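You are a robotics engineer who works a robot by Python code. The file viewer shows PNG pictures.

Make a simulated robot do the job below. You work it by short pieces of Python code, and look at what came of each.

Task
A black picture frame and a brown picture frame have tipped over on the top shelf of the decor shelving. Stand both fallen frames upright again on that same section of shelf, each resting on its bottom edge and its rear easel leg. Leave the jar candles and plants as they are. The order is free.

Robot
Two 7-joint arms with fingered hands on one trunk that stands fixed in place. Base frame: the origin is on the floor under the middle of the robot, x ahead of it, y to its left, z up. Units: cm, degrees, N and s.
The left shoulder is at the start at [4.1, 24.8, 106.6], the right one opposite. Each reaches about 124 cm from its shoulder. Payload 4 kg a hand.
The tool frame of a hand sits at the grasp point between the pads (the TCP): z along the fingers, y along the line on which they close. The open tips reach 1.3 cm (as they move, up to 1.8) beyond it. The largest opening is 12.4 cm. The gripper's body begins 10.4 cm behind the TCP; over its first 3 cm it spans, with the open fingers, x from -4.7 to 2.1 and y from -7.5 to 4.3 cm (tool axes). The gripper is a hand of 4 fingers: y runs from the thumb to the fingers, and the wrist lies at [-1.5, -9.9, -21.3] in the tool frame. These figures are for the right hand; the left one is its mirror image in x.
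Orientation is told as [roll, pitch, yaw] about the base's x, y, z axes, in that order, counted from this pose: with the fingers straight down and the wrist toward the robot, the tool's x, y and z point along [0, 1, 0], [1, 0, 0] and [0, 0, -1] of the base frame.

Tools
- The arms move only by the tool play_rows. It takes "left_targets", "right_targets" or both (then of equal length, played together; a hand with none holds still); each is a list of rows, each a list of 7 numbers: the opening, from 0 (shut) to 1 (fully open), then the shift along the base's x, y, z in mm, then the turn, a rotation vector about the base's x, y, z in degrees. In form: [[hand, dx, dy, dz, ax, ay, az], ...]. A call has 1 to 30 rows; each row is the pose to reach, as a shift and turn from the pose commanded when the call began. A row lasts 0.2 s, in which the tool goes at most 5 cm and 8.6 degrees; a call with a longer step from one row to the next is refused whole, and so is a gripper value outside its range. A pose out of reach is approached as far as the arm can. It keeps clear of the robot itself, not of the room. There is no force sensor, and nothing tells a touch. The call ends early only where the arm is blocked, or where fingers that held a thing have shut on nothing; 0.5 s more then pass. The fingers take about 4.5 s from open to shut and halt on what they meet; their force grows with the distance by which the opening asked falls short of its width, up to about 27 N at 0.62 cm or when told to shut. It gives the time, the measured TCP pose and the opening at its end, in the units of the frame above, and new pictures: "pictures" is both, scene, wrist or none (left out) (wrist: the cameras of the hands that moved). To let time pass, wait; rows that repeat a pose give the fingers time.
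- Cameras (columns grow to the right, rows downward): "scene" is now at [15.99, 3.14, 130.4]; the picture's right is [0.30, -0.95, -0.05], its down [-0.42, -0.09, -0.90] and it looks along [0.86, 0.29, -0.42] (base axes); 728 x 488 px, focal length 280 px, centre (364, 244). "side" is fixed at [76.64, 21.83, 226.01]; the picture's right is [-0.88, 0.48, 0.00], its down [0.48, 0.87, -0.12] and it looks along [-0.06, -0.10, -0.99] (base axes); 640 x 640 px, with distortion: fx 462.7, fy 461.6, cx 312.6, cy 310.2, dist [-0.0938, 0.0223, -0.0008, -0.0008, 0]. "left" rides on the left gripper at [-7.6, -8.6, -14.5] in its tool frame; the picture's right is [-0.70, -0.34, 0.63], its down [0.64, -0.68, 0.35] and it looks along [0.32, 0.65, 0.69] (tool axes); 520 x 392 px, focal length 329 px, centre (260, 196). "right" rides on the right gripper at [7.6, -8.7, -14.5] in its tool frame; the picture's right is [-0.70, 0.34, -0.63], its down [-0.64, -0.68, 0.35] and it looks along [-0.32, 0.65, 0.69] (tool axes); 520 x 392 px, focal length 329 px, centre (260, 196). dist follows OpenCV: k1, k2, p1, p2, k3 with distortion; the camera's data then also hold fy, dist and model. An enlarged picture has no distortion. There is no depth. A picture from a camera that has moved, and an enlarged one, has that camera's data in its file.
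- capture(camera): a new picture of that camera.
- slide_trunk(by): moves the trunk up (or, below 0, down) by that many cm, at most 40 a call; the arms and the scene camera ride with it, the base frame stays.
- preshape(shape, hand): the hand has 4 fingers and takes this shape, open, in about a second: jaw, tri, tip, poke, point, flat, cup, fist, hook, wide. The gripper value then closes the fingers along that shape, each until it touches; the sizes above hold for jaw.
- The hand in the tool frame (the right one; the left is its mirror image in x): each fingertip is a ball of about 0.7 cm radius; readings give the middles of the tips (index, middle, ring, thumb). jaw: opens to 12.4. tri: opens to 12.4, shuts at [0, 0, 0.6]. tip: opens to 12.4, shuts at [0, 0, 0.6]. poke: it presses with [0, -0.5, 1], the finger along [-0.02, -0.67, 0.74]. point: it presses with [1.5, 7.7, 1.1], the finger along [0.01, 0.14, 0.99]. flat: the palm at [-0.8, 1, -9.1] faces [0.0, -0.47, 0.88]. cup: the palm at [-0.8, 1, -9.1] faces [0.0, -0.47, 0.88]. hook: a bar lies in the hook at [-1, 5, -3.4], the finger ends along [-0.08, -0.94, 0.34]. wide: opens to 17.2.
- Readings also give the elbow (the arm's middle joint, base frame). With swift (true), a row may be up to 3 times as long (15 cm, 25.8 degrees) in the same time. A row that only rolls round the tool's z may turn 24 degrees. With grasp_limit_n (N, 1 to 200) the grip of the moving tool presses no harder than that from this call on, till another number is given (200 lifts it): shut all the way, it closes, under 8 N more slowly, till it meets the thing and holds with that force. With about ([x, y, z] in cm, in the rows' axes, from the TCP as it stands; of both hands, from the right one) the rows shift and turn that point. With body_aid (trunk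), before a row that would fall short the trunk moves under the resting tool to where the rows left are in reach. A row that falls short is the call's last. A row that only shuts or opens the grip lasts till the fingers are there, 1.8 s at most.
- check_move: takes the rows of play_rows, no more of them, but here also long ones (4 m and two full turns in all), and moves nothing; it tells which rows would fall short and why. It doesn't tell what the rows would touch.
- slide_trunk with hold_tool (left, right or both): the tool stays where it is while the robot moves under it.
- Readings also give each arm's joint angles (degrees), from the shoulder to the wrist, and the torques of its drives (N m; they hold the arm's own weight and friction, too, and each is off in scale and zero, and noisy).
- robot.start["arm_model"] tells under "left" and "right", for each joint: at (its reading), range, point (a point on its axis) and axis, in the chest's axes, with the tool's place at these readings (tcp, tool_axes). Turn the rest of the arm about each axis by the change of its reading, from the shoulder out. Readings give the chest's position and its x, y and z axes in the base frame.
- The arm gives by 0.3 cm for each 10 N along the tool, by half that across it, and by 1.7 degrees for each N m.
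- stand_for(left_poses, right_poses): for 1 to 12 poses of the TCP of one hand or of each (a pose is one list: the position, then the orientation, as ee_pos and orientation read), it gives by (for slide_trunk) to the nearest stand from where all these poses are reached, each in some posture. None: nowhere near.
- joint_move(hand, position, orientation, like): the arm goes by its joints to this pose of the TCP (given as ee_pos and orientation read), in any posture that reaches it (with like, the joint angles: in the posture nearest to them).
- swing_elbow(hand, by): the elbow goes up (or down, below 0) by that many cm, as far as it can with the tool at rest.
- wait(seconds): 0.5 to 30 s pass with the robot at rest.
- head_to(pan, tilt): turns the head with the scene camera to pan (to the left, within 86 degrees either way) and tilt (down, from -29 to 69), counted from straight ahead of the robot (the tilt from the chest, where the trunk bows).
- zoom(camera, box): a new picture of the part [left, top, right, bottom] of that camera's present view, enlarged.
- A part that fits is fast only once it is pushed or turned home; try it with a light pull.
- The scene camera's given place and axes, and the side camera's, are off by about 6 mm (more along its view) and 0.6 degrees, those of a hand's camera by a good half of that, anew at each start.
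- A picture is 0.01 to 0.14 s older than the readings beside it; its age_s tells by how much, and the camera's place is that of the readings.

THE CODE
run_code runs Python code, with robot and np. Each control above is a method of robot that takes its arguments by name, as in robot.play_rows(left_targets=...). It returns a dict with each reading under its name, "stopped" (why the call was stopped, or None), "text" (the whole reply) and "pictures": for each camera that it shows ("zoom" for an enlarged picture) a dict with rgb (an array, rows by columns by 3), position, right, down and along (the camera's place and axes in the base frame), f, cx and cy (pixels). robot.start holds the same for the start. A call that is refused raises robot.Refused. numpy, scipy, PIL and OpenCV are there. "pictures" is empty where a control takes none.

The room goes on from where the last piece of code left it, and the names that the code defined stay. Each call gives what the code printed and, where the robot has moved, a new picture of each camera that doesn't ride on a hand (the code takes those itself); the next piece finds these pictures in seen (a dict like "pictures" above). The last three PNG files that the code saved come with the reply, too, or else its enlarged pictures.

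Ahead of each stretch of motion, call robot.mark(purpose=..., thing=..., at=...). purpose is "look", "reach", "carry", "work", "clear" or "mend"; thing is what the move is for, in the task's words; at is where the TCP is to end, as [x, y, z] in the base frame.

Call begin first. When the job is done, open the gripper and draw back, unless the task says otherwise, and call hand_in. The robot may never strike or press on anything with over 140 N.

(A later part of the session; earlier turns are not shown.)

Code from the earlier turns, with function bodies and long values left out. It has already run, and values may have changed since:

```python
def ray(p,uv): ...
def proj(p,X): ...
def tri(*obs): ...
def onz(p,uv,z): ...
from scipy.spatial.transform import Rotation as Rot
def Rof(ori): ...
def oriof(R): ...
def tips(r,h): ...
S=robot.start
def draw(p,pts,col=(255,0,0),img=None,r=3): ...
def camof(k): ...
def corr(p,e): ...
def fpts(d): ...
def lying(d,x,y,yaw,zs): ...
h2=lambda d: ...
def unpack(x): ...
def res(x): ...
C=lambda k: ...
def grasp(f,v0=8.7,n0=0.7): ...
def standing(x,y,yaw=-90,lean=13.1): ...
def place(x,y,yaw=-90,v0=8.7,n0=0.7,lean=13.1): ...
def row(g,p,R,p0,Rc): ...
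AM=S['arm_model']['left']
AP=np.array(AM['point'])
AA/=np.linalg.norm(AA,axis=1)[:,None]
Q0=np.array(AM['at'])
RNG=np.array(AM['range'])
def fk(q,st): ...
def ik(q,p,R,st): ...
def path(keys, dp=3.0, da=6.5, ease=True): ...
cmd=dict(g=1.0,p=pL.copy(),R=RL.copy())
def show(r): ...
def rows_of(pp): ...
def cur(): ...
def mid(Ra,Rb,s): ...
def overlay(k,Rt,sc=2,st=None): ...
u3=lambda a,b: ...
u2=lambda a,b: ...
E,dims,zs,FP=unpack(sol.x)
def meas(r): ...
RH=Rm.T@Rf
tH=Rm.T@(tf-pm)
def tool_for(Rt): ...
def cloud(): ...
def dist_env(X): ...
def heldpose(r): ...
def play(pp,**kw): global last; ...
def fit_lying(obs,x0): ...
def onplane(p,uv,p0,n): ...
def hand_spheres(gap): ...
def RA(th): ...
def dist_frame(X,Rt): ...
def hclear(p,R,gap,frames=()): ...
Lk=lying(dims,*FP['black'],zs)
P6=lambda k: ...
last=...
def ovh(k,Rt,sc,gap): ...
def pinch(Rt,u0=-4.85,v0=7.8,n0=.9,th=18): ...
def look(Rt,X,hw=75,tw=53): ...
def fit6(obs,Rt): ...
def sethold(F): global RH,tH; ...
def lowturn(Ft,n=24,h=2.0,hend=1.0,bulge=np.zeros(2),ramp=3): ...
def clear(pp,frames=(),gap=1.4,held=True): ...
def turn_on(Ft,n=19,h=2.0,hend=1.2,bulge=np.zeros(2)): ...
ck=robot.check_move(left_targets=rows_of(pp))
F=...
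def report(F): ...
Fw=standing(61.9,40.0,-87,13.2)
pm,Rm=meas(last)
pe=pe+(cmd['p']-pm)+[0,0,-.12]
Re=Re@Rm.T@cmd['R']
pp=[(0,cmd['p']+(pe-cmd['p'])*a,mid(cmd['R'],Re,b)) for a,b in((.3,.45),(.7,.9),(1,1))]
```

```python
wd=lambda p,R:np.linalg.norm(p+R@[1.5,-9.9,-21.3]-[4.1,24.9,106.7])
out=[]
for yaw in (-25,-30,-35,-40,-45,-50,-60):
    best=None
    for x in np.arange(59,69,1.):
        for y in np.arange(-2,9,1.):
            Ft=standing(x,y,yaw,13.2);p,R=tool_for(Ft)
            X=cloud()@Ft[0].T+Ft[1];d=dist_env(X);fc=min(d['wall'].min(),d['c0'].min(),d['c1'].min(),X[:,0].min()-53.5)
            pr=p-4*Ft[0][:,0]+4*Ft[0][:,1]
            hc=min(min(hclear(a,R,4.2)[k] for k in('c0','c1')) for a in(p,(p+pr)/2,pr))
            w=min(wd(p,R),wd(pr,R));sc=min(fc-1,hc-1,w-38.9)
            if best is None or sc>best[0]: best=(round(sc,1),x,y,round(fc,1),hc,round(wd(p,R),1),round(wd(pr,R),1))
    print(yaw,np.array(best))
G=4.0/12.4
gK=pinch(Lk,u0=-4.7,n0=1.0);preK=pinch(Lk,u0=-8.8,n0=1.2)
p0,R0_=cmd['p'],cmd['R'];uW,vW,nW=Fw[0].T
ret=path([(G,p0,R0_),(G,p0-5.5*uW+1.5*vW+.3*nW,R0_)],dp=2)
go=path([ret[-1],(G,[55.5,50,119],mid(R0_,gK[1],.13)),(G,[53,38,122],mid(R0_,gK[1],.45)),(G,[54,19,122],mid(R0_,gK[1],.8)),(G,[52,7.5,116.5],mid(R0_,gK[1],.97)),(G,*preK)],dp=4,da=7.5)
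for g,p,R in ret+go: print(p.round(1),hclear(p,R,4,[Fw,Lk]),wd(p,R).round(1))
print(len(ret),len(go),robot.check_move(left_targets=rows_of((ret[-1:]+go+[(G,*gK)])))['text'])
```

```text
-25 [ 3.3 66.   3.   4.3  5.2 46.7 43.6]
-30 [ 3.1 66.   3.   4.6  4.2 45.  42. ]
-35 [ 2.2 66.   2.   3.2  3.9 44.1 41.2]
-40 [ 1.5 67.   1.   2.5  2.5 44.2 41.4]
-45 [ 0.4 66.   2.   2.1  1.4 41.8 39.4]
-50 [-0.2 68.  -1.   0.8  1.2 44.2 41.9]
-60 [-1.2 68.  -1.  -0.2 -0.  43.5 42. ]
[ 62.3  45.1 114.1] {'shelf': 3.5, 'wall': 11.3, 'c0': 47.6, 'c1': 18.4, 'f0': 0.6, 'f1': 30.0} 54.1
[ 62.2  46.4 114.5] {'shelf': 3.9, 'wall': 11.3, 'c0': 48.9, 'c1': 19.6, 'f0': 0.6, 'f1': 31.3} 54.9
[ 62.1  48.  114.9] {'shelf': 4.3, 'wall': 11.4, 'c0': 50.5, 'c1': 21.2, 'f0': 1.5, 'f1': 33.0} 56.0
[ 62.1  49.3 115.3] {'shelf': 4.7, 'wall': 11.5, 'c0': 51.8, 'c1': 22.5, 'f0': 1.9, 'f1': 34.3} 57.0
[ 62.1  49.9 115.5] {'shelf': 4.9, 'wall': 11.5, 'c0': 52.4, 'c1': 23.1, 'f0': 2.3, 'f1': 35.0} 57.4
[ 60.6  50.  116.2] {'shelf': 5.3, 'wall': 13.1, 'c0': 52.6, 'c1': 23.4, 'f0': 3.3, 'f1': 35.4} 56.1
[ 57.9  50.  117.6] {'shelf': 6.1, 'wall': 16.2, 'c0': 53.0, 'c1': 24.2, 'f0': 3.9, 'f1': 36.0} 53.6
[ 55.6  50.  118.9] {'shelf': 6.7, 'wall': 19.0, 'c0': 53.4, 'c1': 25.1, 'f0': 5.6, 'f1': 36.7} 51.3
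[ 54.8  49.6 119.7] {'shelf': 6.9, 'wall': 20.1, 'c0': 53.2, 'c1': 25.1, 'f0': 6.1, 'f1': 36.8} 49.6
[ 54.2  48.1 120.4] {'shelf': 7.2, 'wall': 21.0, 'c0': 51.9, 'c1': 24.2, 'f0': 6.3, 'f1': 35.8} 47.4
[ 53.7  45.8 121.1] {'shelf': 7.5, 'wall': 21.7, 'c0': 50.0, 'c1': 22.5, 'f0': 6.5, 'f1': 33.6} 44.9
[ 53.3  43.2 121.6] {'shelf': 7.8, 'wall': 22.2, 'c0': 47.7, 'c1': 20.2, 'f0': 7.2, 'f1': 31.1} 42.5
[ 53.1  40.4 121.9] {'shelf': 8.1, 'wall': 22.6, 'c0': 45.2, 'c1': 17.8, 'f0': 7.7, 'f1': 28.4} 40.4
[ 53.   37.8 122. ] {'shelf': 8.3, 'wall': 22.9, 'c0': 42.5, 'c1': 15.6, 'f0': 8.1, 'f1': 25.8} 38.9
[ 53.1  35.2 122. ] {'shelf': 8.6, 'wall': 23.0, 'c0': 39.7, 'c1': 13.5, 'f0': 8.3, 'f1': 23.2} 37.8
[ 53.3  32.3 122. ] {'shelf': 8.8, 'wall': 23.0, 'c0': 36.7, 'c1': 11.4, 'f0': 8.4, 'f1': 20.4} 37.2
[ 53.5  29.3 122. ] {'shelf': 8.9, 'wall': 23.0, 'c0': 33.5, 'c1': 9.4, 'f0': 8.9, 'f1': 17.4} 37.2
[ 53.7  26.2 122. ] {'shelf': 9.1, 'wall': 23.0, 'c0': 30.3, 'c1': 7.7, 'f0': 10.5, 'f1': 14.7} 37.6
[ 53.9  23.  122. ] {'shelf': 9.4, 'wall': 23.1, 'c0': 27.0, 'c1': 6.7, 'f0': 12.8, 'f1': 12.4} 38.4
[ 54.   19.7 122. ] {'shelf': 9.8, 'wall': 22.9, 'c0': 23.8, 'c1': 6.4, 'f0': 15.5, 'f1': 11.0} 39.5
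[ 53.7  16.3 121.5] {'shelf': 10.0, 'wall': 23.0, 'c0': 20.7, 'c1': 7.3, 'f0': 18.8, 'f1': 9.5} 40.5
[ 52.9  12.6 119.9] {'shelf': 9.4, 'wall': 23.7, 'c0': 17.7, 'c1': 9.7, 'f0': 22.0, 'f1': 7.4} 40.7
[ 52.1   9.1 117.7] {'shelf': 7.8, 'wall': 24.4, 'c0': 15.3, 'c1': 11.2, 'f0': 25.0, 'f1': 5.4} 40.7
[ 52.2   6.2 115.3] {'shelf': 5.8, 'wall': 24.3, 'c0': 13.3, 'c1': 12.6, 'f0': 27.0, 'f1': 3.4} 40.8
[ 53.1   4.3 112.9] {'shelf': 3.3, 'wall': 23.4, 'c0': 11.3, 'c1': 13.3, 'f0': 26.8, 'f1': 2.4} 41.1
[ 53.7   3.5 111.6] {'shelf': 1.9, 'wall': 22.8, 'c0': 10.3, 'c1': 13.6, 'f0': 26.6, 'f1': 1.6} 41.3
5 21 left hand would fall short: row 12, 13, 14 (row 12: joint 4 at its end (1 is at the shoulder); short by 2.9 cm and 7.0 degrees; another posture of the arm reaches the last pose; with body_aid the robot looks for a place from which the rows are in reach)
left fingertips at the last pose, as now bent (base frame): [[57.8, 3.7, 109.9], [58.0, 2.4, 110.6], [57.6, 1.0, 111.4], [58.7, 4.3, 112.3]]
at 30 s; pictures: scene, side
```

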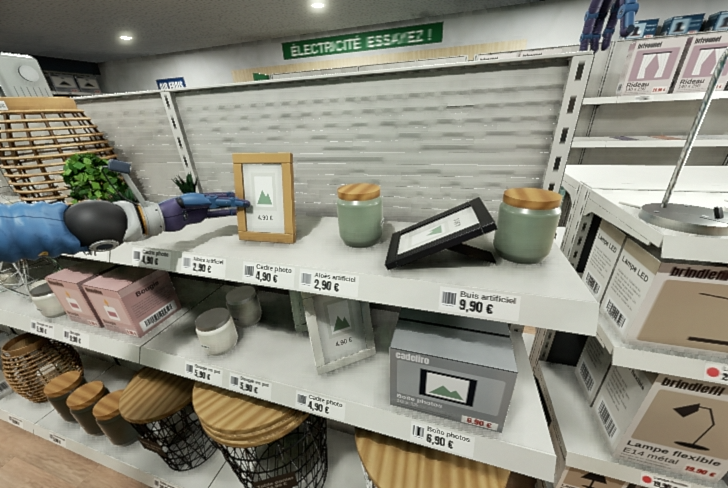

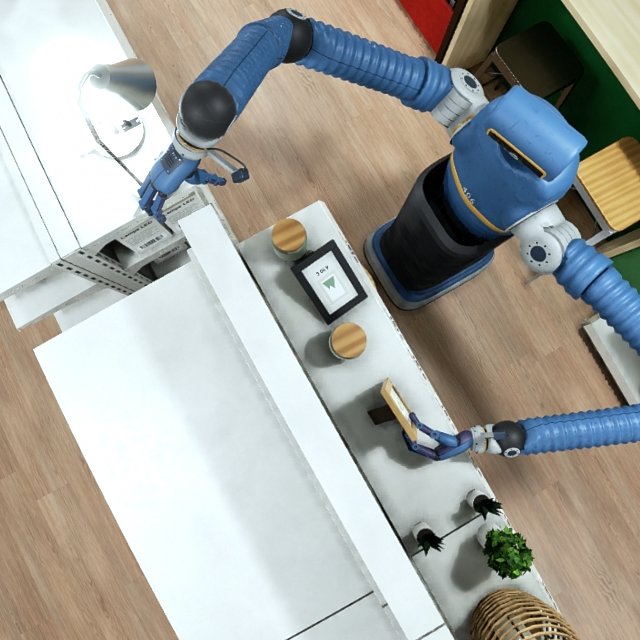

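```python
robot.mark(purpose='clear',thing='brown picture frame',at=[float(v) for v in ret[-1][1]])
play([(G,p0,R0_)]+ret)
look(Fw,Fw[1]+[3,0,8],hw=80)
go=path([cur(),(G,[56.5,49.5,120.5],mid(R0_,gK[1],.13)),(G,[55,38,125],mid(R0_,gK[1],.45)),(G,[55.5,20,124.5],mid(R0_,gK[1],.8)),(G,[52.5,7.5,117],mid(R0_,gK[1],.97)),(G,*preK)],dp=4,da=7.5)
for g,p,R in go: print(p.round(1),hclear(p,R,4,[Fw,Lk]),wd(p,R).round(1))
Fk=standing(66,2,-37,13.2);pk,Rk_=tool_for(Fk)
rest=[(G,*gK),(G,gK[0]+[-1,0,8],gK[1]),(G,[59,6,123],mid(gK[1],Rk_,.33)),(G,[60,6,123],mid(gK[1],Rk_,.66)),(G,pk+[0,0,3],Rk_),(G,pk,Rk_),(G,pk-4.5*Fk[0][:,0]+3*Fk[0][:,1],Rk_),(G,[55,8,130],Rk_)]
print(len(go),robot.check_move(left_targets=rows_of(go+rest))['text'])
```

```text
stopped None t 33.0
  left_ee_pos [61.91, 49.87, 115.35]
  left_orientation [-87.4, 7.0, 25.2]
  left_finger_gap 4.05
  left_fingertips [[-0.83, 2.71, 0.53], [0.9, 2.72, 0.41], [2.49, 2.82, 0.01], [0.08, -2.81, 0.7]]
  left_joint angles [30.8, 119.6, -31.9, 119.2, -123.5, -19.9, -34.5]
  left_joint torques [9.37, 35.25, 21.36, -8.04, -0.46, -0.97, 0.27]
  left_elbow [-2.27, 70.72, 130.34]
  right_ee_pos [81.35, -18.89, 139.18]
  chest position [0.62, 0.37, 107.19]
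  cmd [ 62.06  49.94 115.48] [-87.2    6.71  25.18]
pics 16
[ 60.9  49.9 116.5] {'shelf': 5.6, 'wall': 12.9, 'c0': 52.5, 'c1': 23.3, 'f0': 3.3, 'f1': 35.4} 56.3
[ 58.6  49.8 118.4] {'shelf': 6.9, 'wall': 15.6, 'c0': 52.7, 'c1': 23.9, 'f0': 3.6, 'f1': 36.1} 54.1
[ 56.6  49.6 120.2] {'shelf': 8.1, 'wall': 18.0, 'c0': 52.9, 'c1': 24.5, 'f0': 4.8, 'f1': 36.7} 52.0
[ 56.1  48.9 121.5] {'shelf': 8.7, 'wall': 18.8, 'c0': 52.5, 'c1': 24.4, 'f0': 5.1, 'f1': 36.8} 50.5
[ 55.7  47.5 122.6] {'shelf': 9.4, 'wall': 19.5, 'c0': 51.3, 'c1': 23.6, 'f0': 5.2, 'f1': 35.8} 48.8
[ 55.4  45.5 123.5] {'shelf': 9.9, 'wall': 19.9, 'c0': 49.6, 'c1': 21.8, 'f0': 5.3, 'f1': 34.0} 46.8
[ 55.2  43.1 124.3] {'shelf': 10.4, 'wall': 20.3, 'c0': 47.6, 'c1': 19.6, 'f0': 5.9, 'f1': 31.9} 45.0
[ 55.   40.6 124.8] {'shelf': 10.7, 'wall': 20.6, 'c0': 45.2, 'c1': 17.4, 'f0': 6.4, 'f1': 29.6} 43.3
[ 55.   38.2 125. ] {'shelf': 10.9, 'wall': 20.8, 'c0': 42.6, 'c1': 15.3, 'f0': 6.7, 'f1': 27.4} 42.0
[ 55.   35.8 125. ] {'shelf': 11.0, 'wall': 21.0, 'c0': 40.0, 'c1': 13.3, 'f0': 7.0, 'f1': 25.1} 41.1
[ 55.1  33.2 125. ] {'shelf': 11.2, 'wall': 21.1, 'c0': 37.3, 'c1': 11.4, 'f0': 7.2, 'f1': 22.4} 40.6
[ 55.2  30.4 124.9] {'shelf': 11.4, 'wall': 21.3, 'c0': 34.3, 'c1': 9.6, 'f0': 7.6, 'f1': 19.8} 40.4
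[ 55.3  27.6 124.8] {'shelf': 11.5, 'wall': 21.4, 'c0': 31.3, 'c1': 8.2, 'f0': 8.9, 'f1': 17.2} 40.6
[ 55.4  24.6 124.7] {'shelf': 11.6, 'wall': 21.5, 'c0': 28.3, 'c1': 7.1, 'f0': 11.0, 'f1': 14.9} 41.2
[ 55.5  21.6 124.6] {'shelf': 11.8, 'wall': 21.5, 'c0': 25.3, 'c1': 6.5, 'f0': 13.5, 'f1': 13.3} 42.1
[ 55.4  18.5 124.3] {'shelf': 11.9, 'wall': 21.4, 'c0': 22.4, 'c1': 6.4, 'f0': 16.3, 'f1': 12.0} 42.9
[ 54.5  15.2 122.8] {'shelf': 11.2, 'wall': 22.1, 'c0': 19.5, 'c1': 7.5, 'f0': 19.5, 'f1': 10.0} 42.8
[ 53.4  11.8 120.6] {'shelf': 10.0, 'wall': 23.2, 'c0': 16.8, 'c1': 9.9, 'f0': 22.5, 'f1': 7.4} 42.1
[ 52.6   8.7 118. ] {'shelf': 8.0, 'wall': 23.9, 'c0': 14.7, 'c1': 11.2, 'f0': 25.2, 'f1': 5.2} 41.5
[ 52.6   6.1 115.5] {'shelf': 5.7, 'wall': 23.8, 'c0': 12.8, 'c1': 12.4, 'f0': 26.7, 'f1': 3.0} 41.3
[ 53.2   4.3 113. ] {'shelf': 3.2, 'wall': 23.2, 'c0': 11.2, 'c1': 13.2, 'f0': 26.7, 'f1': 2.2} 41.3
[ 53.7   3.5 111.6] {'shelf': 1.9, 'wall': 22.8, 'c0': 10.3, 'c1': 13.6, 'f0': 26.6, 'f1': 1.6} 41.3
22 left hand would fall short: row 26, 27, 28, 29, 30 (row 26: joint 2 at its end (1 is at the shoulder); short by 0.5 cm and 20.0 degrees; another posture of the arm reaches the last pose; with body_aid the robot looks for a place from which the rows are in reach)
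left fingertips at the last pose, as now bent (base frame): [[56.2, 10.5, 130.5], [56.0, 10.4, 128.8], [55.5, 10.4, 127.2], [55.0, 5.1, 130.2]]
at 33 s; pictures: scene, side, a.png, b.png, c.png
```

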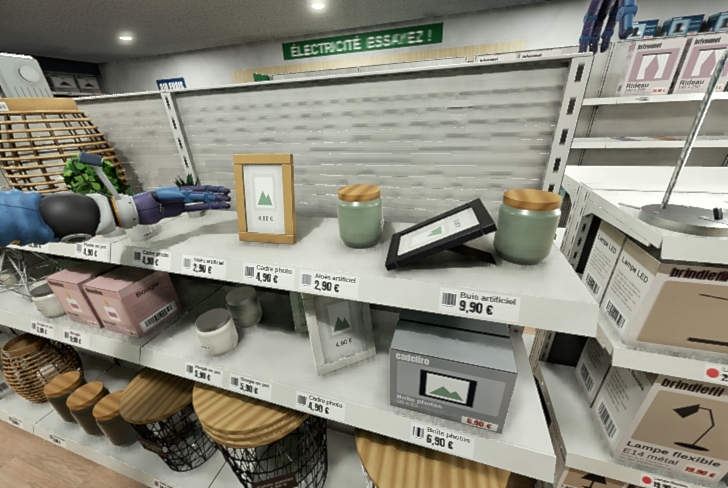

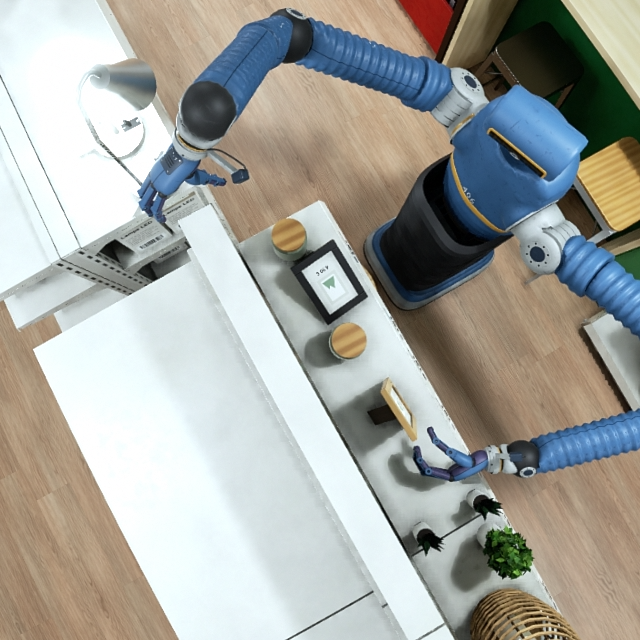

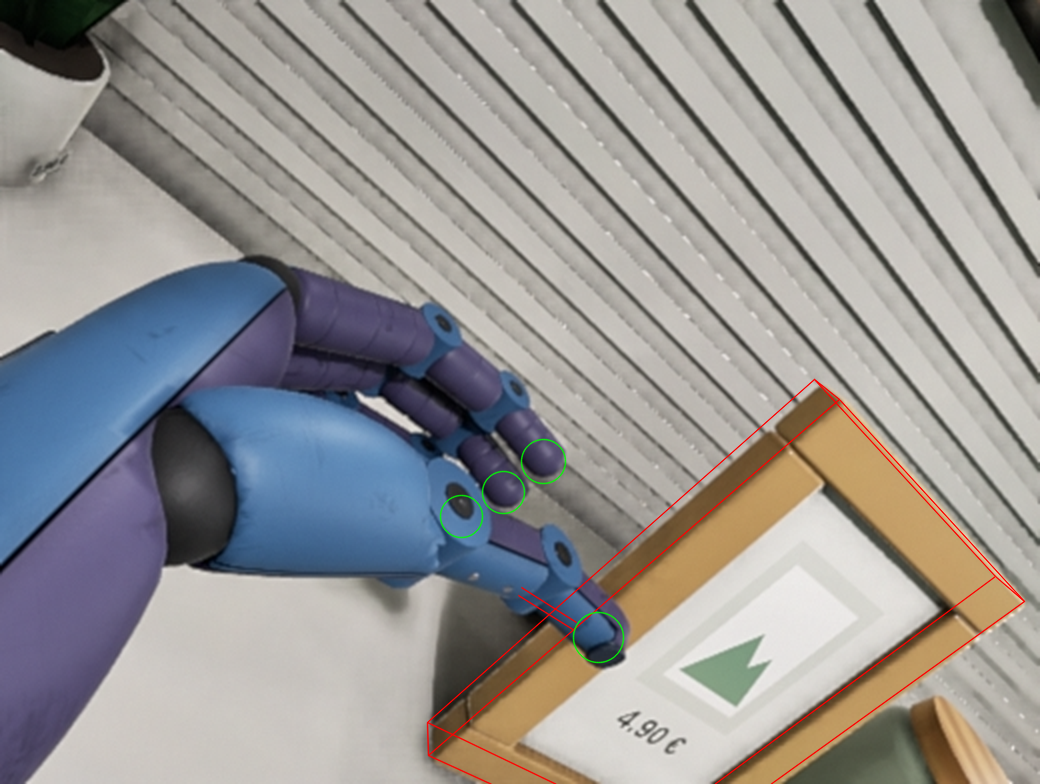

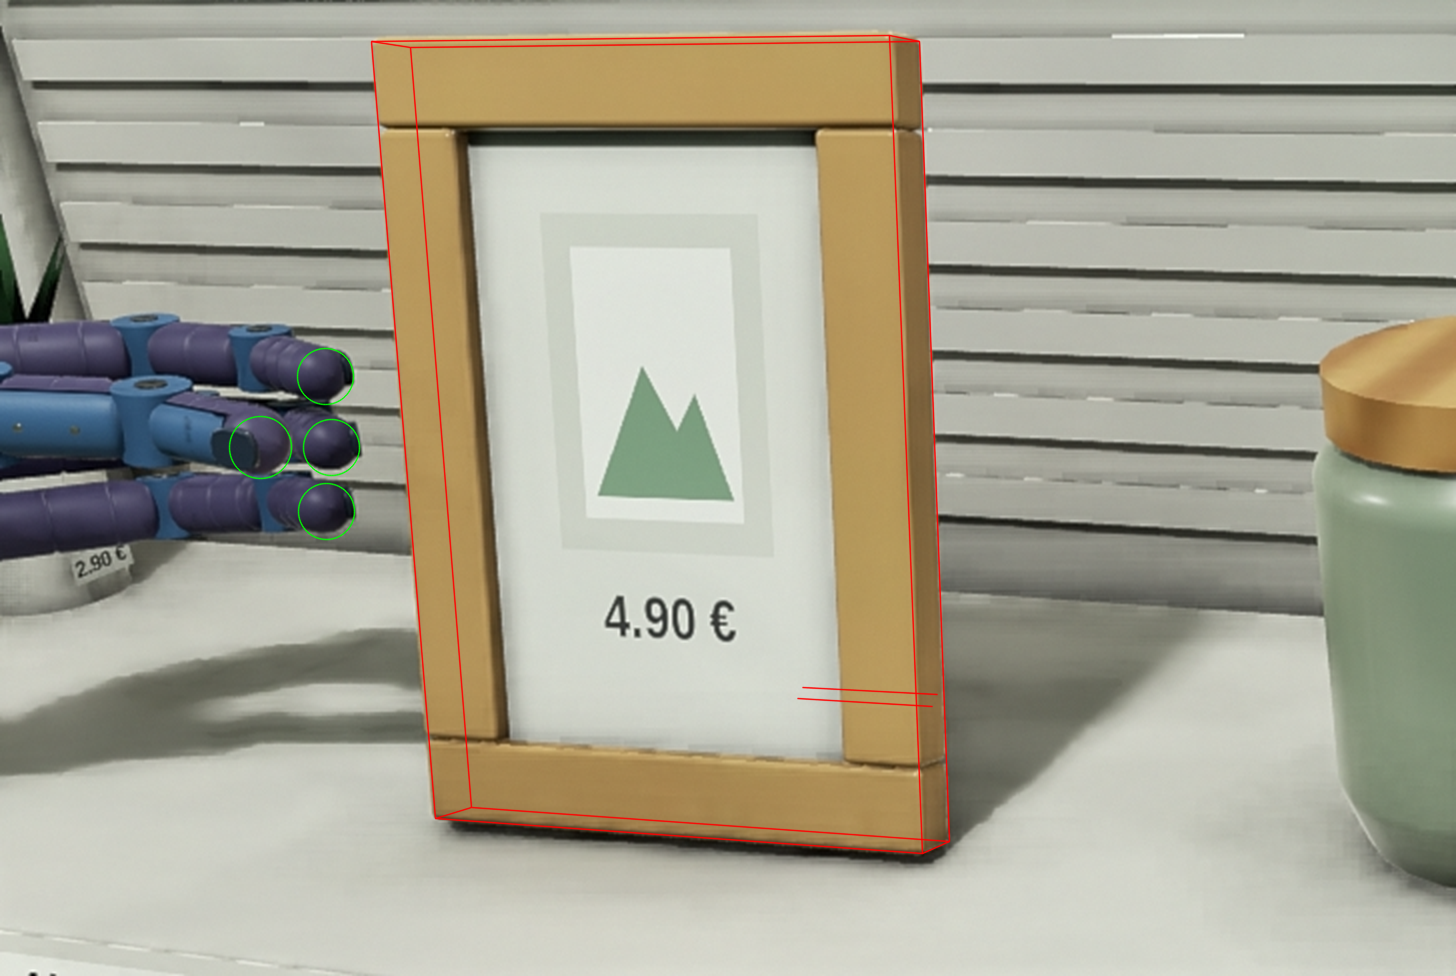

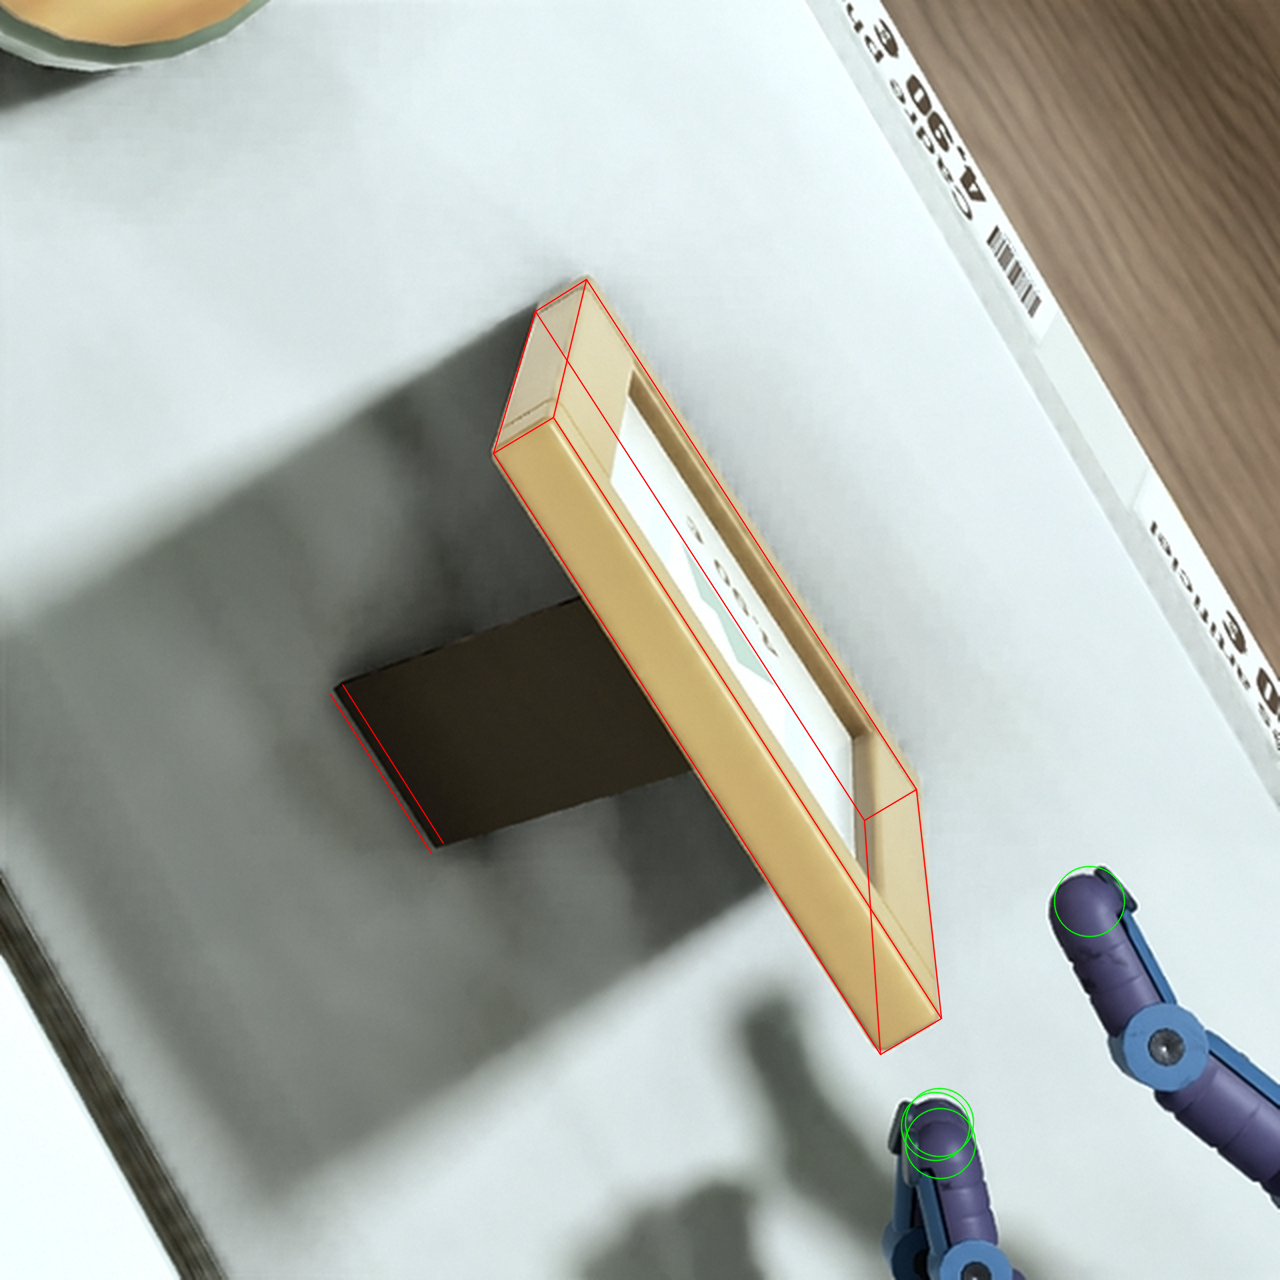

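```python
def ike(q,p,R,ez,st):
    q=np.array(q,float)
    for _ in range(80):
        p1,R1,pts,ax=fk(q,st)
        e=np.r_[p-p1,30*Rot.from_matrix(R@R1.T).as_rotvec(),ez-pts[3][2]]
        if np.linalg.norm(e)<.01:break
        Je=np.zeros(7);Je[:3]=np.cross(ax[:3],pts[3]-pts[:3])[:,2]
        J=np.r_[np.cross(ax,p1-pts).T,30*ax.T,Je[None]]
        dq=np.degrees(J.T@np.linalg.solve(J@J.T+np.eye(7),e));q=q+dq*min(1,15/np.abs(dq).max())
    return q,np.linalg.norm(e),pts
for ez in (85,95,105,115,125,135,145):
    q=np.array([90,50,-50,138,-120,70,70.]);print('elbow z',ez)
    for g,p,R in [(G,*preK)]+rest:
        q,e,pts=ike(q,np.array(p,float),R,ez,last);print('  ',np.round(p),q.round(),round(e,1),pts[3].round(),pts[5].round())
```

```text
elbow z 85
   [ 54.   3. 112.] [  70.    3.  -30.  140. -133.  138.   90.] 0.0 [51. 26. 85.] [ 36.   8. 127.]
   [ 58.   4. 111.] [  70.    7.  -30.  136. -134.  132.   86.] 0.0 [51. 30. 85.] [ 40.   8. 126.]
   [ 57.   4. 119.] [  67.  -27.  -11.  132. -189.  152.   32.] 1.7 [48.  6. 86.] [ 39.   8. 133.]
   [ 59   6 123] [  70.  -20.  -18.  129. -217.  151.  -19.] 3.5 [45. -0. 87.] [ 40.   4. 134.]
   [ 60   6 123] [  69.  -12.  -28.  131. -223.  139.  -47.] 0.0 [50. 12. 85.] [ 38.   1. 130.]
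   [ 63.   5. 117.] [  70.   14.  -48.  136. -206.  126.  -47.] 0.0 [50. 35. 85.] [ 40.   1. 118.]
   [ 63.   5. 114.] [  70.   17.  -52.  137. -204.  126.  -40.] 0.0 [50. 38. 85.] [ 40.   1. 115.]
   [ 60.   9. 117.] [  70.   16.  -46.  141. -204.  129.  -48.] 0.0 [50. 37. 85.] [ 37.   4. 118.]
   [ 55   8 130] [  67.  -22.  -24.  138. -237.  116.  -97.] 0.0 [47.  5. 85.] [ 32.   4. 131.]
elbow z 95
   [ 54.   3. 112.] [  81.   19.  -41.  140. -118.  121.  105.] 0.0 [53. 40. 95.] [ 36.   8. 127.]
   [ 58.   4. 111.] [  81.   22.  -42.  136. -119.  116.  101.] 0.0 [52. 42. 95.] [ 40.   8. 126.]
   [ 57.   4. 119.] [  82.    8.  -30.  132. -122.  133.   95.] 0.0 [54. 31. 95.] [ 39.   8. 134.]
   [ 59   6 123] [  82.    1.  -30.  128. -153.  152.   40.] 0.0 [55. 24. 95.] [ 39.   4. 136.]
   [ 60   6 123] [  82.    7.  -40.  131. -180.  149.   -7.] 0.0 [55. 29. 95.] [ 38.   1. 130.]
   [ 63.   5. 117.] [  82.   22.  -59.  136. -189.  131.  -28.] 0.0 [52. 42. 95.] [ 40.   1. 118.]
   [ 63.   5. 114.] [  82.   24.  -63.  137. -188.  130.  -23.] 0.0 [51. 44. 95.] [ 40.   1. 115.]
   [ 60.   9. 117.] [  82.   25.  -57.  141. -188.  134.  -29.] 0.0 [51. 44. 95.] [ 37.   4. 118.]
   [ 55   8 130] [  82.    4.  -36.  138. -210.  138.  -68.] 0.0 [55. 27. 95.] [ 32.   4. 131.]
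elbow z 105
   [ 54.   3. 112.] [  93.   29.  -53.  140. -110.  106.  112.] 0.0 [ 51.  48. 105.] [ 36.   8. 127.]
   [ 58.   4. 111.] [  93.   32.  -55.  136. -112.  102.  108.] 0.0 [ 50.  50. 105.] [ 40.   8. 126.]
   [ 57.   4. 119.] [  93.   23.  -43.  132. -109.  115.  105.] 0.0 [ 53.  43. 105.] [ 39.   8. 134.]
   [ 59   6 123] [  93.   17.  -43.  128. -122.  138.   67.] 0.0 [ 54.  38. 105.] [ 39.   4. 136.]
   [ 60   6 123] [  94.   18.  -52.  131. -149.  144.   23.] 0.0 [ 54.  39. 105.] [ 38.   1. 130.]
   [ 63.   5. 117.] [  95.   28.  -70.  136. -173.  131.  -10.] 0.0 [ 52.  46. 105.] [ 40.   1. 118.]
   [ 63.   5. 114.] [  95.   29.  -75.  137. -173.  131.   -6.] 0.0 [ 51.  47. 105.] [ 40.   1. 115.]
   [ 60.   9. 117.] [  94.   31.  -69.  141. -172.  134.  -10.] 0.0 [ 50.  49. 105.] [ 37.   4. 118.]
   [ 55   8 130] [  93.   17.  -47.  138. -183.  143.  -40.] 0.0 [ 54.  38. 105.] [ 32.   4. 131.]
elbow z 115
   [ 54.   3. 112.] [ 107.   36.  -67.  140. -106.   93.  117.] 0.0 [ 47.  53. 115.] [ 36.   8. 127.]
   [ 58.   4. 111.] [ 108.   38.  -70.  136. -107.   89.  112.] 0.0 [ 46.  54. 115.] [ 40.   8. 126.]
   [ 57.   4. 119.] [ 106.   33.  -58.  132. -102.   99.  109.] 0.0 [ 48.  51. 115.] [ 39.   8. 134.]
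   [ 59   6 123] [ 106.   27.  -56.  128. -110.  123.   77.] 0.0 [ 51.  46. 115.] [ 39.   4. 136.]
   [ 60   6 123] [ 106.   26.  -64.  131. -130.  135.   40.] 0.0 [ 52.  45. 115.] [ 38.   1. 130.]
   [ 63.   5. 117.] [ 108.   30.  -83.  136. -159.  128.    6.] 0.0 [ 50.  48. 115.] [ 40.   1. 118.]
   [ 63.   5. 114.] [ 108.   30.  -87.  137. -160.  128.   10.] 0.0 [ 50.  48. 115.] [ 40.   1. 115.]
   [ 60.   9. 117.] [ 108.   34.  -82.  141. -157.  130.    6.] 0.0 [ 48.  51. 115.] [ 37.   4. 118.]
   [ 55   8 130] [ 106.   26.  -58.  138. -159.  141.  -15.] 0.0 [ 51.  45. 115.] [ 32.   4. 131.]
elbow z 125
   [ 54.   3. 112.] [ 123.   39.  -83.  140. -102.   79.  120.] 0.0 [ 42.  55. 125.] [ 36.   8. 127.]
   [ 58.   4. 111.] [ 124.   40.  -87.  136. -104.   76.  116.] 0.0 [ 42.  56. 125.] [ 40.   8. 126.]
   [ 57.   4. 119.] [122.  39. -75. 132. -96.  84. 112.] 0.0 [ 43.  55. 125.] [ 39.   8. 134.]
   [ 59   6 123] [ 120.   33.  -72.  128. -102.  109.   81.] 0.0 [ 46.  51. 125.] [ 39.   4. 136.]
   [ 60   6 123] [ 120.   30.  -78.  131. -119.  123.   51.] 0.0 [ 47.  48. 125.] [ 38.   1. 130.]
   [ 63.   5. 117.] [ 122.   30.  -96.  136. -147.  122.   20.] 0.0 [ 47.  48. 125.] [ 40.   1. 118.]
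   [ 63.   5. 114.] [ 122.   30. -100.  137. -148.  122.   24.] 0.0 [ 47.  48. 125.] [ 40.   1. 115.]
   [ 60.   9. 117.] [ 123.   34.  -95.  141. -146.  124.   20.] 0.0 [ 45.  51. 125.] [ 37.   4. 118.]
   [ 55   8 130] [ 120.   32.  -72.  138. -141.  133.    4.] 0.0 [ 46.  49. 125.] [ 32.   4. 131.]
elbow z 135
   [ 54.   3. 112.] [ 141.   39. -101.  140.  -99.   65.  123.] 0.0 [ 36.  55. 135.] [ 36.   8. 127.]
   [ 58.   4. 111.] [ 141.   39. -105.  136. -100.   62.  119.] 0.0 [ 36.  55. 135.] [ 40.   8. 126.]
   [ 57.   4. 119.] [141.  40. -95. 132. -91.  69. 112.] 0.0 [ 35.  56. 135.] [ 39.   8. 134.]
   [ 59   6 123] [138.  35. -90. 128. -95.  93.  83.] 0.0 [ 38.  52. 135.] [ 39.   4. 136.]
   [ 60   6 123] [ 136.   31.  -93.  131. -110.  110.   57.] 0.0 [ 41.  49. 135.] [ 38.   1. 130.]
   [ 63.   5. 117.] [ 136.   28. -109.  136. -137.  114.   32.] 0.0 [ 42.  46. 135.] [ 40.   1. 118.]
   [ 63.   5. 114.] [ 136.   26. -113.  137. -138.  114.   36.] 0.0 [ 43.  45. 135.] [ 40.   1. 115.]
   [ 60.   9. 117.] [ 137.   31. -109.  141. -136.  115.   33.] 0.0 [ 40.  49. 135.] [ 37.   4. 118.]
   [ 55   8 130] [ 137.   34.  -88.  138. -128.  122.   17.] 0.0 [ 39.  51. 135.] [ 32.   4. 131.]
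elbow z 145
   [ 54.   3. 112.] [ 159.   34. -119.  140.  -96.   49.  126.] 0.0 [ 28.  51. 145.] [ 36.   8. 127.]
   [ 58.   4. 111.] [ 158.   33. -123.  136.  -97.   46.  122.] 0.0 [ 28.  51. 145.] [ 40.   8. 126.]
   [ 57.   4. 119.] [ 161.   36. -116.  132.  -84.   51.  112.] 0.0 [ 26.  53. 145.] [ 39.   8. 134.]
   [ 59   6 123] [ 157.   33. -110.  128.  -88.   76.   84.] 0.0 [ 29.  50. 145.] [ 39.   4. 136.]
   [ 60   6 123] [ 153.   28. -110.  131. -103.   94.   62.] 0.0 [ 32.  46. 145.] [ 38.   1. 130.]
   [ 63.   5. 117.] [ 151.   21. -123.  136. -128.  102.   43.] 0.0 [ 36.  41. 145.] [ 40.   1. 118.]
   [ 63.   5. 114.] [ 150.   18. -126.  137. -129.  102.   48.] 0.0 [ 37.  39. 145.] [ 40.   1. 115.]
   [ 60.   9. 117.] [ 153.   25. -124.  141. -128.  104.   44.] 0.0 [ 34.  44. 145.] [ 37.   4. 118.]
   [ 55   8 130] [ 156.   32. -106.  138. -119.  108.   27.] 0.0 [ 29.  50. 145.] [ 32.   4. 131.]
at 33 s; pictures: none, as the robot has not moved
```

```python
def usearm(h):
    global AM,AP,AA,Q0,RNG
    AM=S['arm_model'][h];AP=np.array(AM['point']);AA=np.array(AM['axis']);AA/=np.linalg.norm(AA,axis=1)[:,None];Q0=np.array(AM['at']);RNG=np.array(AM['range'])
usearm('right')
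hsL=hand_spheres
def hclearR(p,R,gap,frames=()):
    X,r=hsL(gap);X=(X*[-1,1,1])@R.T+p
    o={k:round(float((v-r).min()),1) for k,v in dist_env(X).items()}
    for i,F in enumerate(frames): o['f%d'%i]=round(float((dist_frame(X,F)-r).min()),1)
    return o
pinR=lambda Rt,u0=-4.7,v0=5.6,n0=1.0:pinch(Rt,u0,v0,n0,20)
gR=pinR(Lk);preR=pinR(Lk,-8.8,n0=1.2);print(gR[0],hclearR(*gR,3.6,[Lk]),hclearR(*gR,1.4,[Lk]))
for yaw,x,y in((-50,60,2),(-70,58,2)):
    Ft=standing(x,y,yaw,13.2);pl=pinR(Ft);rt=pinR(Ft,-9.5,9);print('yaw',yaw,hclearR(*pl,3.6),hclearR(*rt,3.6))
    for ez in (100,115,130,140):
        q=np.array([110,30,-70,115,-90,90,60.]);print(' elbow z',ez)
        for p,R in [preR,gR,(gR[0]+[0,0,6],gR[1]),([58,5,121],mid(gR[1],pl[1],.33)),([58,6,120],mid(gR[1],pl[1],.66)),pl,rt]:
            q,e,pts=ike(q,np.array(p,float),R,ez,last);print('  ',np.round(p),q.round(),round(e,1),pts[3].round(),pts[5].round())
```

```text
[ 57.95   1.88 112.45] {'shelf': 0.8, 'wall': 18.4, 'c0': 6.9, 'c1': 13.1, 'f0': 0.6} {'shelf': 1.4, 'wall': 18.8, 'c0': 7.1, 'c1': 13.4, 'f0': -0.4}
yaw -50 {'shelf': 2.5, 'wall': 18.6, 'c0': 10.4, 'c1': 5.8} {'shelf': 5.9, 'wall': 21.1, 'c0': 15.2, 'c1': 5.8}
 elbow z 100
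   [ 54.   2. 113.] [  88.    5.  -55.  128. -120.  154.   74.] 0.0 [ 56. -27. 100.] [ 36.   9. 127.]
   [ 58.   2. 112.] [  88.    7.  -55.  124. -127.  150.   66.] 0.0 [ 55. -28. 100.] [ 40.   9. 127.]
   [ 58.   2. 118.] [  88.    1.  -47.  121. -137.  158.   53.] 0.0 [ 56. -23. 100.] [ 40.   9. 133.]
   [ 58   5 121] [  88.   -1.  -45.  122. -143.  144.   82.] 0.0 [ 56. -21. 100.] [ 39.   8. 134.]
   [ 58   6 120] [  88.    4.  -51.  127. -152.  128.  114.] 0.0 [ 56. -25. 100.] [ 36.   8. 129.]
   [ 57.   6. 112.] [  89.   12.  -69.  134. -171.  118.  156.] 0.0 [ 55. -32. 100.] [ 34.   8. 117.]
   [ 55.  10. 115.] [  89.    3.  -65.  131. -173.  123.  151.] 0.0 [ 56. -24. 100.] [ 32.  13. 120.]
 elbow z 115
   [ 54.   2. 113.] [ 106.   15.  -69.  128. -101.  134.   87.] 0.0 [ 54. -34. 115.] [ 36.   9. 127.]
   [ 58.   2. 112.] [ 106.   16.  -71.  124. -106.  131.   81.] 0.0 [ 54. -36. 115.] [ 40.   9. 127.]
   [ 58.   2. 118.] [ 106.   14.  -63.  121. -106.  138.   76.] 0.0 [ 55. -34. 115.] [ 40.   9. 133.]
   [ 58   5 121] [ 105.   13.  -61.  122. -116.  125.  103.] 0.0 [ 55. -33. 115.] [ 39.   8. 134.]
   [ 58   6 120] [ 106.   15.  -66.  127. -132.  114.  134.] 0.0 [ 54. -35. 115.] [ 36.   8. 129.]
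   [ 57.   6. 112.] [ 107.   16.  -82.  134. -156.  112.  176.] 0.0 [ 54. -35. 115.] [ 34.   8. 117.]
   [ 55.  10. 115.] [ 106.    9.  -77.  131. -155.  118.  173.] 0.0 [ 55. -29. 115.] [ 32.  13. 120.]
 elbow z 130
   [ 54.   2. 113.] [125.  19. -86. 128. -91. 114.  90.] 0.0 [ 49. -38. 130.] [ 36.   9. 127.]
   [ 58.   2. 112.] [126.  19. -89. 124. -95. 111.  85.] 0.0 [ 49. -38. 130.] [ 40.   9. 127.]
   [ 58.   2. 118.] [125.  19. -82. 121. -93. 117.  81.] 0.0 [ 49. -38. 130.] [ 40.   9. 133.]
   [ 58   5 121] [ 125.   19.  -79.  122. -103.  105.  111.] 0.0 [ 49. -39. 130.] [ 39.   8. 134.]
   [ 58   6 120] [ 125.   20.  -83.  127. -120.   97.  146.] 0.0 [ 48. -39. 130.] [ 36.   8. 129.]
   [ 57.   6. 112.] [ 126.   16.  -97.  134. -144.  102.  193.] 0.0 [ 49. -35. 130.] [ 34.   8. 117.]
   [ 55.  10. 115.] [ 125.   11.  -91.  131. -141.  107.  191.] 0.0 [ 50. -31. 130.] [ 32.  13. 120.]
 elbow z 140
   [ 54.   2. 113.] [140.  18. -99. 128. -86.  99.  89.] 0.0 [ 42. -37. 140.] [ 36.   9. 127.]
   [ 58.   2. 112.] [ 140.   18. -102.  124.  -88.   97.   85.] 0.0 [ 42. -37. 140.] [ 40.   9. 127.]
   [ 58.   2. 118.] [140.  20. -96. 121. -86. 102.  81.] 0.0 [ 42. -39. 140.] [ 40.   9. 133.]
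   [ 58   5 121] [140.  20. -94. 122. -95.  90. 113.] 0.0 [ 41. -39. 140.] [ 39.   8. 134.]
   [ 58   6 120] [ 140.   20.  -96.  127. -114.   84.  153.] 0.0 [ 41. -39. 140.] [ 36.   8. 129.]
   [ 57.   6. 112.] [ 140.   13. -108.  134. -137.   93.  205.] 0.0 [ 43. -33. 140.] [ 34.   8. 117.]
   [ 55.  10. 115.] [ 139.   10. -101.  131. -133.   97.  202.] 0.0 [ 44. -30. 140.] [ 32.  13. 120.]
yaw -70 {'shelf': 2.5, 'wall': 18.1, 'c0': 12.1, 'c1': 4.0} {'shelf': 5.9, 'wall': 19.0, 'c0': 16.5, 'c1': 2.5}
 elbow z 100
   [ 54.   2. 113.] [  88.    5.  -55.  128. -120.  154.   74.] 0.0 [ 56. -27. 100.] [ 36.   9. 127.]
   [ 58.   2. 112.] [  88.    7.  -55.  124. -127.  150.   66.] 0.0 [ 55. -28. 100.] [ 40.   9. 127.]
   [ 58.   2. 118.] [  88.    1.  -47.  121. -137.  158.   53.] 0.0 [ 56. -23. 100.] [ 40.   9. 133.]
   [ 58   5 121] [  88.   -2.  -48.  121. -152.  147.   81.] 0.0 [ 55. -20. 100.] [ 38.  11. 132.]
   [ 58   6 120] [  88.   -0.  -55.  123. -167.  136.  112.] 0.0 [ 56. -22. 100.] [ 37.  13. 128.]
   [ 57.   7. 112.] [  89.    3.  -71.  124. -182.  135.  155.] 0.0 [ 56. -24. 100.] [ 36.  17. 117.]
   [ 56.  11. 115.] [  89.   -4.  -67.  119. -187.  136.  148.] 0.0 [ 55. -17. 100.] [ 35.  22. 120.]
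 elbow z 115
   [ 54.   2. 113.] [ 106.   15.  -69.  128. -101.  134.   87.] 0.0 [ 54. -34. 115.] [ 36.   9. 127.]
   [ 58.   2. 112.] [ 106.   16.  -71.  124. -106.  131.   81.] 0.0 [ 54. -36. 115.] [ 40.   9. 127.]
   [ 58.   2. 118.] [ 106.   14.  -63.  121. -106.  138.   76.] 0.0 [ 55. -34. 115.] [ 40.   9. 133.]
   [ 58   5 121] [ 105.   10.  -63.  121. -122.  131.  106.] 0.0 [ 55. -31. 115.] [ 38.  11. 132.]
   [ 58   6 120] [ 106.    9.  -69.  123. -140.  127.  137.] 0.0 [ 55. -30. 115.] [ 37.  13. 128.]
   [ 57.   7. 112.] [ 107.    7.  -83.  124. -155.  131.  180.] 0.0 [ 55. -27. 115.] [ 36.  17. 117.]
   [ 56.  11. 115.] [ 107.    1.  -79.  119. -157.  133.  176.] 0.0 [ 55. -22. 115.] [ 35.  22. 120.]
 elbow z 130
   [ 54.   2. 113.] [125.  19. -86. 128. -91. 114.  90.] 0.0 [ 49. -38. 130.] [ 36.   9. 127.]
   [ 58.   2. 112.] [126.  19. -89. 124. -95. 111.  85.] 0.0 [ 49. -38. 130.] [ 40.   9. 127.]
   [ 58.   2. 118.] [125.  19. -82. 121. -93. 117.  81.] 0.0 [ 49. -38. 130.] [ 40.   9. 133.]
   [ 58   5 121] [ 125.   17.  -81.  121. -106.  111.  115.] 0.0 [ 49. -36. 130.] [ 38.  11. 132.]
   [ 58   6 120] [ 125.   14.  -85.  123. -123.  111.  153.] 0.0 [ 50. -33. 130.] [ 37.  13. 128.]
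   [ 57.   7. 112.] [ 125.    7.  -97.  124. -135.  120.  200.] 0.0 [ 51. -27. 130.] [ 36.  17. 117.]
   [ 56.  11. 115.] [ 125.    2.  -92.  119. -135.  122.  196.] 0.0 [ 51. -23. 130.] [ 35.  22. 120.]
 elbow z 140
   [ 54.   2. 113.] [140.  18. -99. 128. -86.  99.  89.] 0.0 [ 42. -37. 140.] [ 36.   9. 127.]
   [ 58.   2. 112.] [ 140.   18. -102.  124.  -88.   97.   85.] 0.0 [ 42. -37. 140.] [ 40.   9. 127.]
   [ 58.   2. 118.] [140.  20. -96. 121. -86. 102.  81.] 0.0 [ 42. -39. 140.] [ 40.   9. 133.]
   [ 58   5 121] [139.  17. -94. 121. -98.  97. 119.] 0.0 [ 42. -36. 140.] [ 38.  11. 132.]
   [ 58   6 120] [ 139.   13.  -97.  123. -114.   98.  160.] 0.0 [ 43. -33. 140.] [ 37.  13. 128.]
   [ 57.   7. 112.] [ 139.    4. -107.  124. -124.  108.  211.] 0.0 [ 44. -25. 140.] [ 36.  17. 117.]
   [ 56.  11. 115.] [ 139.    1. -102.  119. -122.  110.  207.] 0.0 [ 44. -21. 140.] [ 35.  22. 120.]
at 33 s; pictures: none, as the robot has not moved
```

```python
usearm('left')
RHw,tHw=RH.copy(),tH.copy()
Rn=RA(18);pn=np.array([-4.7,7.8,1.0])
dR=Rn.T@RHw.T;dp=Rn.T@(-RHw.T@tHw-pn);print('settling in tool axes',Rot.from_matrix(dR).as_rotvec(degrees=True),dp)
def pin2(Rt,u0=-4.6,v0=7.3,n0=1.0,th=19,ph=10):
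    return Rt[0]@np.array([u0,v0,n0])+Rt[1],Rt[0]@Rot.from_euler('z',-ph,degrees=True).as_matrix()@RA(th)
def settled(Rt,**k):
    p,R=pin2(Rt,**k);return p+R@dp,R@dR
CL=cloud();HX,HR=hand_spheres(3.8)
def hc2(p,R):
    d=dist_env(HX@R.T+p);return min((d['c0']-HR).min(),(d['c1']-HR).min())
for ph,v0 in((0,7.8),(10,7.3),(16,7.0)):
    print('phi',ph,hclear(*pin2(Lk,ph=ph,v0=v0),3.7,[Lk]),wd(*pin2(Lk,u0=-8.8,ph=ph,v0=v0)))
    for yaw in(-75,-82,-88,-94):
        best=None
        for x in np.arange(57,61,.5):
            for y in np.arange(0,7,.5):
                Ft=standing(x,y,yaw,13.2);p,R=settled(Ft,ph=ph,v0=v0)
                d=dist_env(CL@Ft[0].T+Ft[1]);fc=min(d['c0'].min(),d['c1'].min())
                pr=p-3.6*Ft[0][:,0]+7*Ft[0][:,1]
                hc=min(hc2(p+(pr-p)*s,R) for s in(0,.25,.5,.75,1))
                sc=min(fc-1,hc-1,wd(p,R)-38.9)
                if best is None or sc>best[0]: best=(sc,x,y,fc,hc,wd(p,R),wd(pr,R))
        print(' ',yaw,np.array(best))
```

```text
settling in tool axes [-3.97 -1.71  5.57] [-0.23 -0.15  0.22]
phi 0 {'shelf': 1.0, 'wall': 18.6, 'c0': 7.5, 'c1': 11.3, 'f0': 0.7} 41.56978997394925
  -75 [-1.67 60.5   0.5  -0.29  0.29 37.23 39.12]
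  -82 [-1.16 60.    0.5  -0.15 -0.16 38.13 40.68]
  -88 [-0.62 58.5   0.    0.87  0.38 38.33 41.38]
  -94 [-0.37 57.    0.    2.04  0.63 38.74 42.29]
phi 10 {'shelf': 0.8, 'wall': 18.5, 'c0': 7.5, 'c1': 11.8, 'f0': 0.7} 39.991665335528126
  -75 [-0.95 60.5   1.    0.18  0.05 37.96 40.28]
  -82 [-0.81 59.    0.5   0.49  0.31 38.09 41.03]
  -88 [-0.28 58.    0.    1.27  0.72 38.81 42.21]
  -94 [-0.33 57.    0.    2.04  0.67 39.75 43.59]
phi 16 {'shelf': 0.7, 'wall': 18.5, 'c0': 7.6, 'c1': 11.6, 'f0': 0.7} 39.28881948216234
  -75 [-0.74 60.    1.    0.35  0.48 38.16 40.69]
  -82 [-0.51 58.5   0.    0.53  0.97 38.39 41.47]
  -88 [ 0.01 57.5   0.    1.67  1.01 39.01 42.6 ]
  -94 [-0.07 57.    0.    2.04  0.93 40.41 44.4 ]
at 33 s; pictures: none, as the robot has not moved
```

```python
def scan(keys,dz):
    st=dict(last);st['chest position']=np.array(last['chest position'])+[0,0,dz]
    for nm,(p,R) in keys:
        ok=[];q=np.array([-30,140,70,135,-110,60,90.])
        for ez in np.arange(46,6,-3)+106.7+dz:
            q2,e,pts=ike(q,np.array(p,float),R,ez,st)
            if e>.05: continue
            q=q2;m=np.minimum(q-RNG[:,0],RNG[:,1]-q);ok.append((np.delete(m,3).min(),ez,q.round(),pts[3].round()))
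        b=max(ok,key=lambda a:a[0]);f=[o[1] for o in ok if o[0]>0]
        print('  ',nm,'margin',round(b[0],1),b[2],b[3],'ez range',(round(min(f)),round(max(f))) if f else None)
for ph,v0 in((0,7.8),(10,7.3)):
  for dz in (0,-8,-14):
    print('phi',ph,'trunk',dz);k=dict(ph=ph,v0=v0)
    g=pin2(Lk,**k);Ft=standing(57.5,1,-82,13.2);pl=settled(Ft,**k)
    scan([('pre',pin2(Lk,u0=-8.8,**k)),('grasp',g),('lift',(g[0]+[-1,0,6],g[1])),('t1',([56,5,120],mid(g[1],pl[1],.33))),('t2',([57,6,120],mid(g[1],pl[1],.66))),('place',pl)],dz)
```

```text
phi 0 trunk 0
   pre margin 6.8 [ -51.  140.   90.  139. -100.   73.  121.] [ 40.  56. 129.] ez range (120, 144)
   grasp margin 7.7 [ -55.  139.   92.  135. -102.   74.  115.] [ 41.  56. 126.] ez range (120, 144)
   lift margin 7.6 [-45. 139.  89. 133. -93.  71. 113.] [ 38.  56. 132.] ez range (123, 147)
   t1 margin 8.4 [ -45.  139.   89.  139. -108.   82.   83.] [ 37.  57. 132.] ez range (120, 147)
   t2 margin 14.8 [ -51.  132.   88.  145. -132.   83.   44.] [ 36.  61. 126.] ez range (120, 147)
   place margin 3.3 [ -63.  123.   84.  147. -160.   67.    4.] [ 34.  67. 117.] ez range (117, 126)
phi 0 trunk -8
   pre margin 7.1 [-40. 140.  89. 134. -89.  71. 115.] [ 35.  56. 127.] ez range (115, 139)
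   grasp margin 7.5 [-45. 140.  91. 130. -92.  73. 110.] [ 38.  56. 124.] ez range (115, 139)
   lift margin 7.0 [-41. 140.  93. 126. -85.  74. 107.] [ 36.  56. 127.] ez range (115, 139)
   t1 margin 8.4 [-40. 139.  93. 133. -99.  83.  76.] [ 35.  57. 127.] ez range (115, 142)
   t2 margin 15.0 [ -40.  132.   87.  140. -121.   78.   40.] [ 32.  61. 124.] ez range (112, 142)
   place margin 15.5 [ -44.  124.   77.  144. -148.   62.    6.] [ 30.  66. 118.] ez range (109, 139)
phi 0 trunk -14
   pre margin 6.8 [-35. 140.  89. 129. -82.  71. 110.] [ 33.  56. 124.] ez range (109, 136)
   grasp margin 6.9 [-41. 140.  92. 125. -85.  73. 106.] [ 36.  56. 121.] ez range (109, 133)
   lift margin 6.0 [-36. 141.  92. 121. -79.  75. 103.] [ 33.  55. 124.] ez range (112, 136)
   t1 margin 7.9 [-34. 139.  92. 128. -93.  82.  71.] [ 32.  56. 124.] ez range (112, 136)
   t2 margin 14.5 [ -34.  132.   87.  135. -114.   76.   36.] [ 29.  61. 121.] ez range (109, 136)
   place margin 22.1 [ -38.  125.   78.  140. -139.   59.    2.] [ 28.  66. 115.] ez range (106, 136)
phi 10 trunk 0
   pre margin 9.9 [ -49.  137.   87.  141. -103.   66.  113.] [ 38.  58. 129.] ez range (120, 147)
   grasp margin 10.8 [ -53.  136.   89.  137. -105.   67.  107.] [ 39.  58. 126.] ez range (120, 144)
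   lift margin 10.6 [-49. 136.  92. 135. -96.  68. 104.] [ 38.  58. 129.] ez range (120, 147)
   t1 margin 12.7 [ -48.  134.   92.  140. -107.   77.   70.] [ 36.  60. 129.] ez range (120, 150)
   t2 margin 17.9 [ -43.  129.   81.  144. -125.   72.   34.] [ 32.  63. 129.] ez range (120, 150)
   place margin 11.3 [ -50.  124.   74.  146. -153.   62.   -2.] [ 32.  66. 123.] ez range (117, 141)
phi 10 trunk -8
   pre margin 10.1 [-44. 137.  92. 136. -92.  68. 106.] [ 36.  58. 124.] ez range (115, 142)
   grasp margin 10.4 [-43. 137.  88. 132. -93.  65. 102.] [ 36.  58. 124.] ez range (112, 139)
   lift margin 9.9 [-38. 137.  89. 128. -85.  66.  98.] [ 33.  58. 127.] ez range (115, 142)
   t1 margin 12.3 [-36. 135.  89. 134. -97.  74.  64.] [ 31.  59. 127.] ez range (115, 142)
   t2 margin 17.7 [ -44.  129.   92.  138. -115.   76.   25.] [ 32.  63. 121.] ez range (112, 142)
   place margin 22.1 [ -37.  125.   72.  142. -140.   57.   -5.] [ 28.  66. 121.] ez range (109, 142)
phi 10 trunk -14
   pre margin 9.7 [-39. 137.  93. 131. -85.  69. 101.] [ 34.  58. 121.] ez range (109, 136)
   grasp margin 9.8 [-38. 137.  88. 127. -86.  66.  97.] [ 33.  58. 121.] ez range (109, 136)
   lift margin 8.9 [-33. 138.  89. 123. -79.  67.  93.] [ 31.  57. 124.] ez range (109, 136)
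   t1 margin 11.4 [-30. 136.  88. 128. -90.  73.  59.] [ 29.  59. 124.] ez range (109, 136)
   t2 margin 16.8 [ -39.  130.   93.  133. -109.   75.   21.] [ 30.  62. 118.] ez range (106, 136)
   place margin 22.4 [ -38.  125.   81.  138. -130.   58.  -13.] [ 28.  66. 115.] ez range (106, 136)
at 33 s; pictures: none, as the robot has not moved
```

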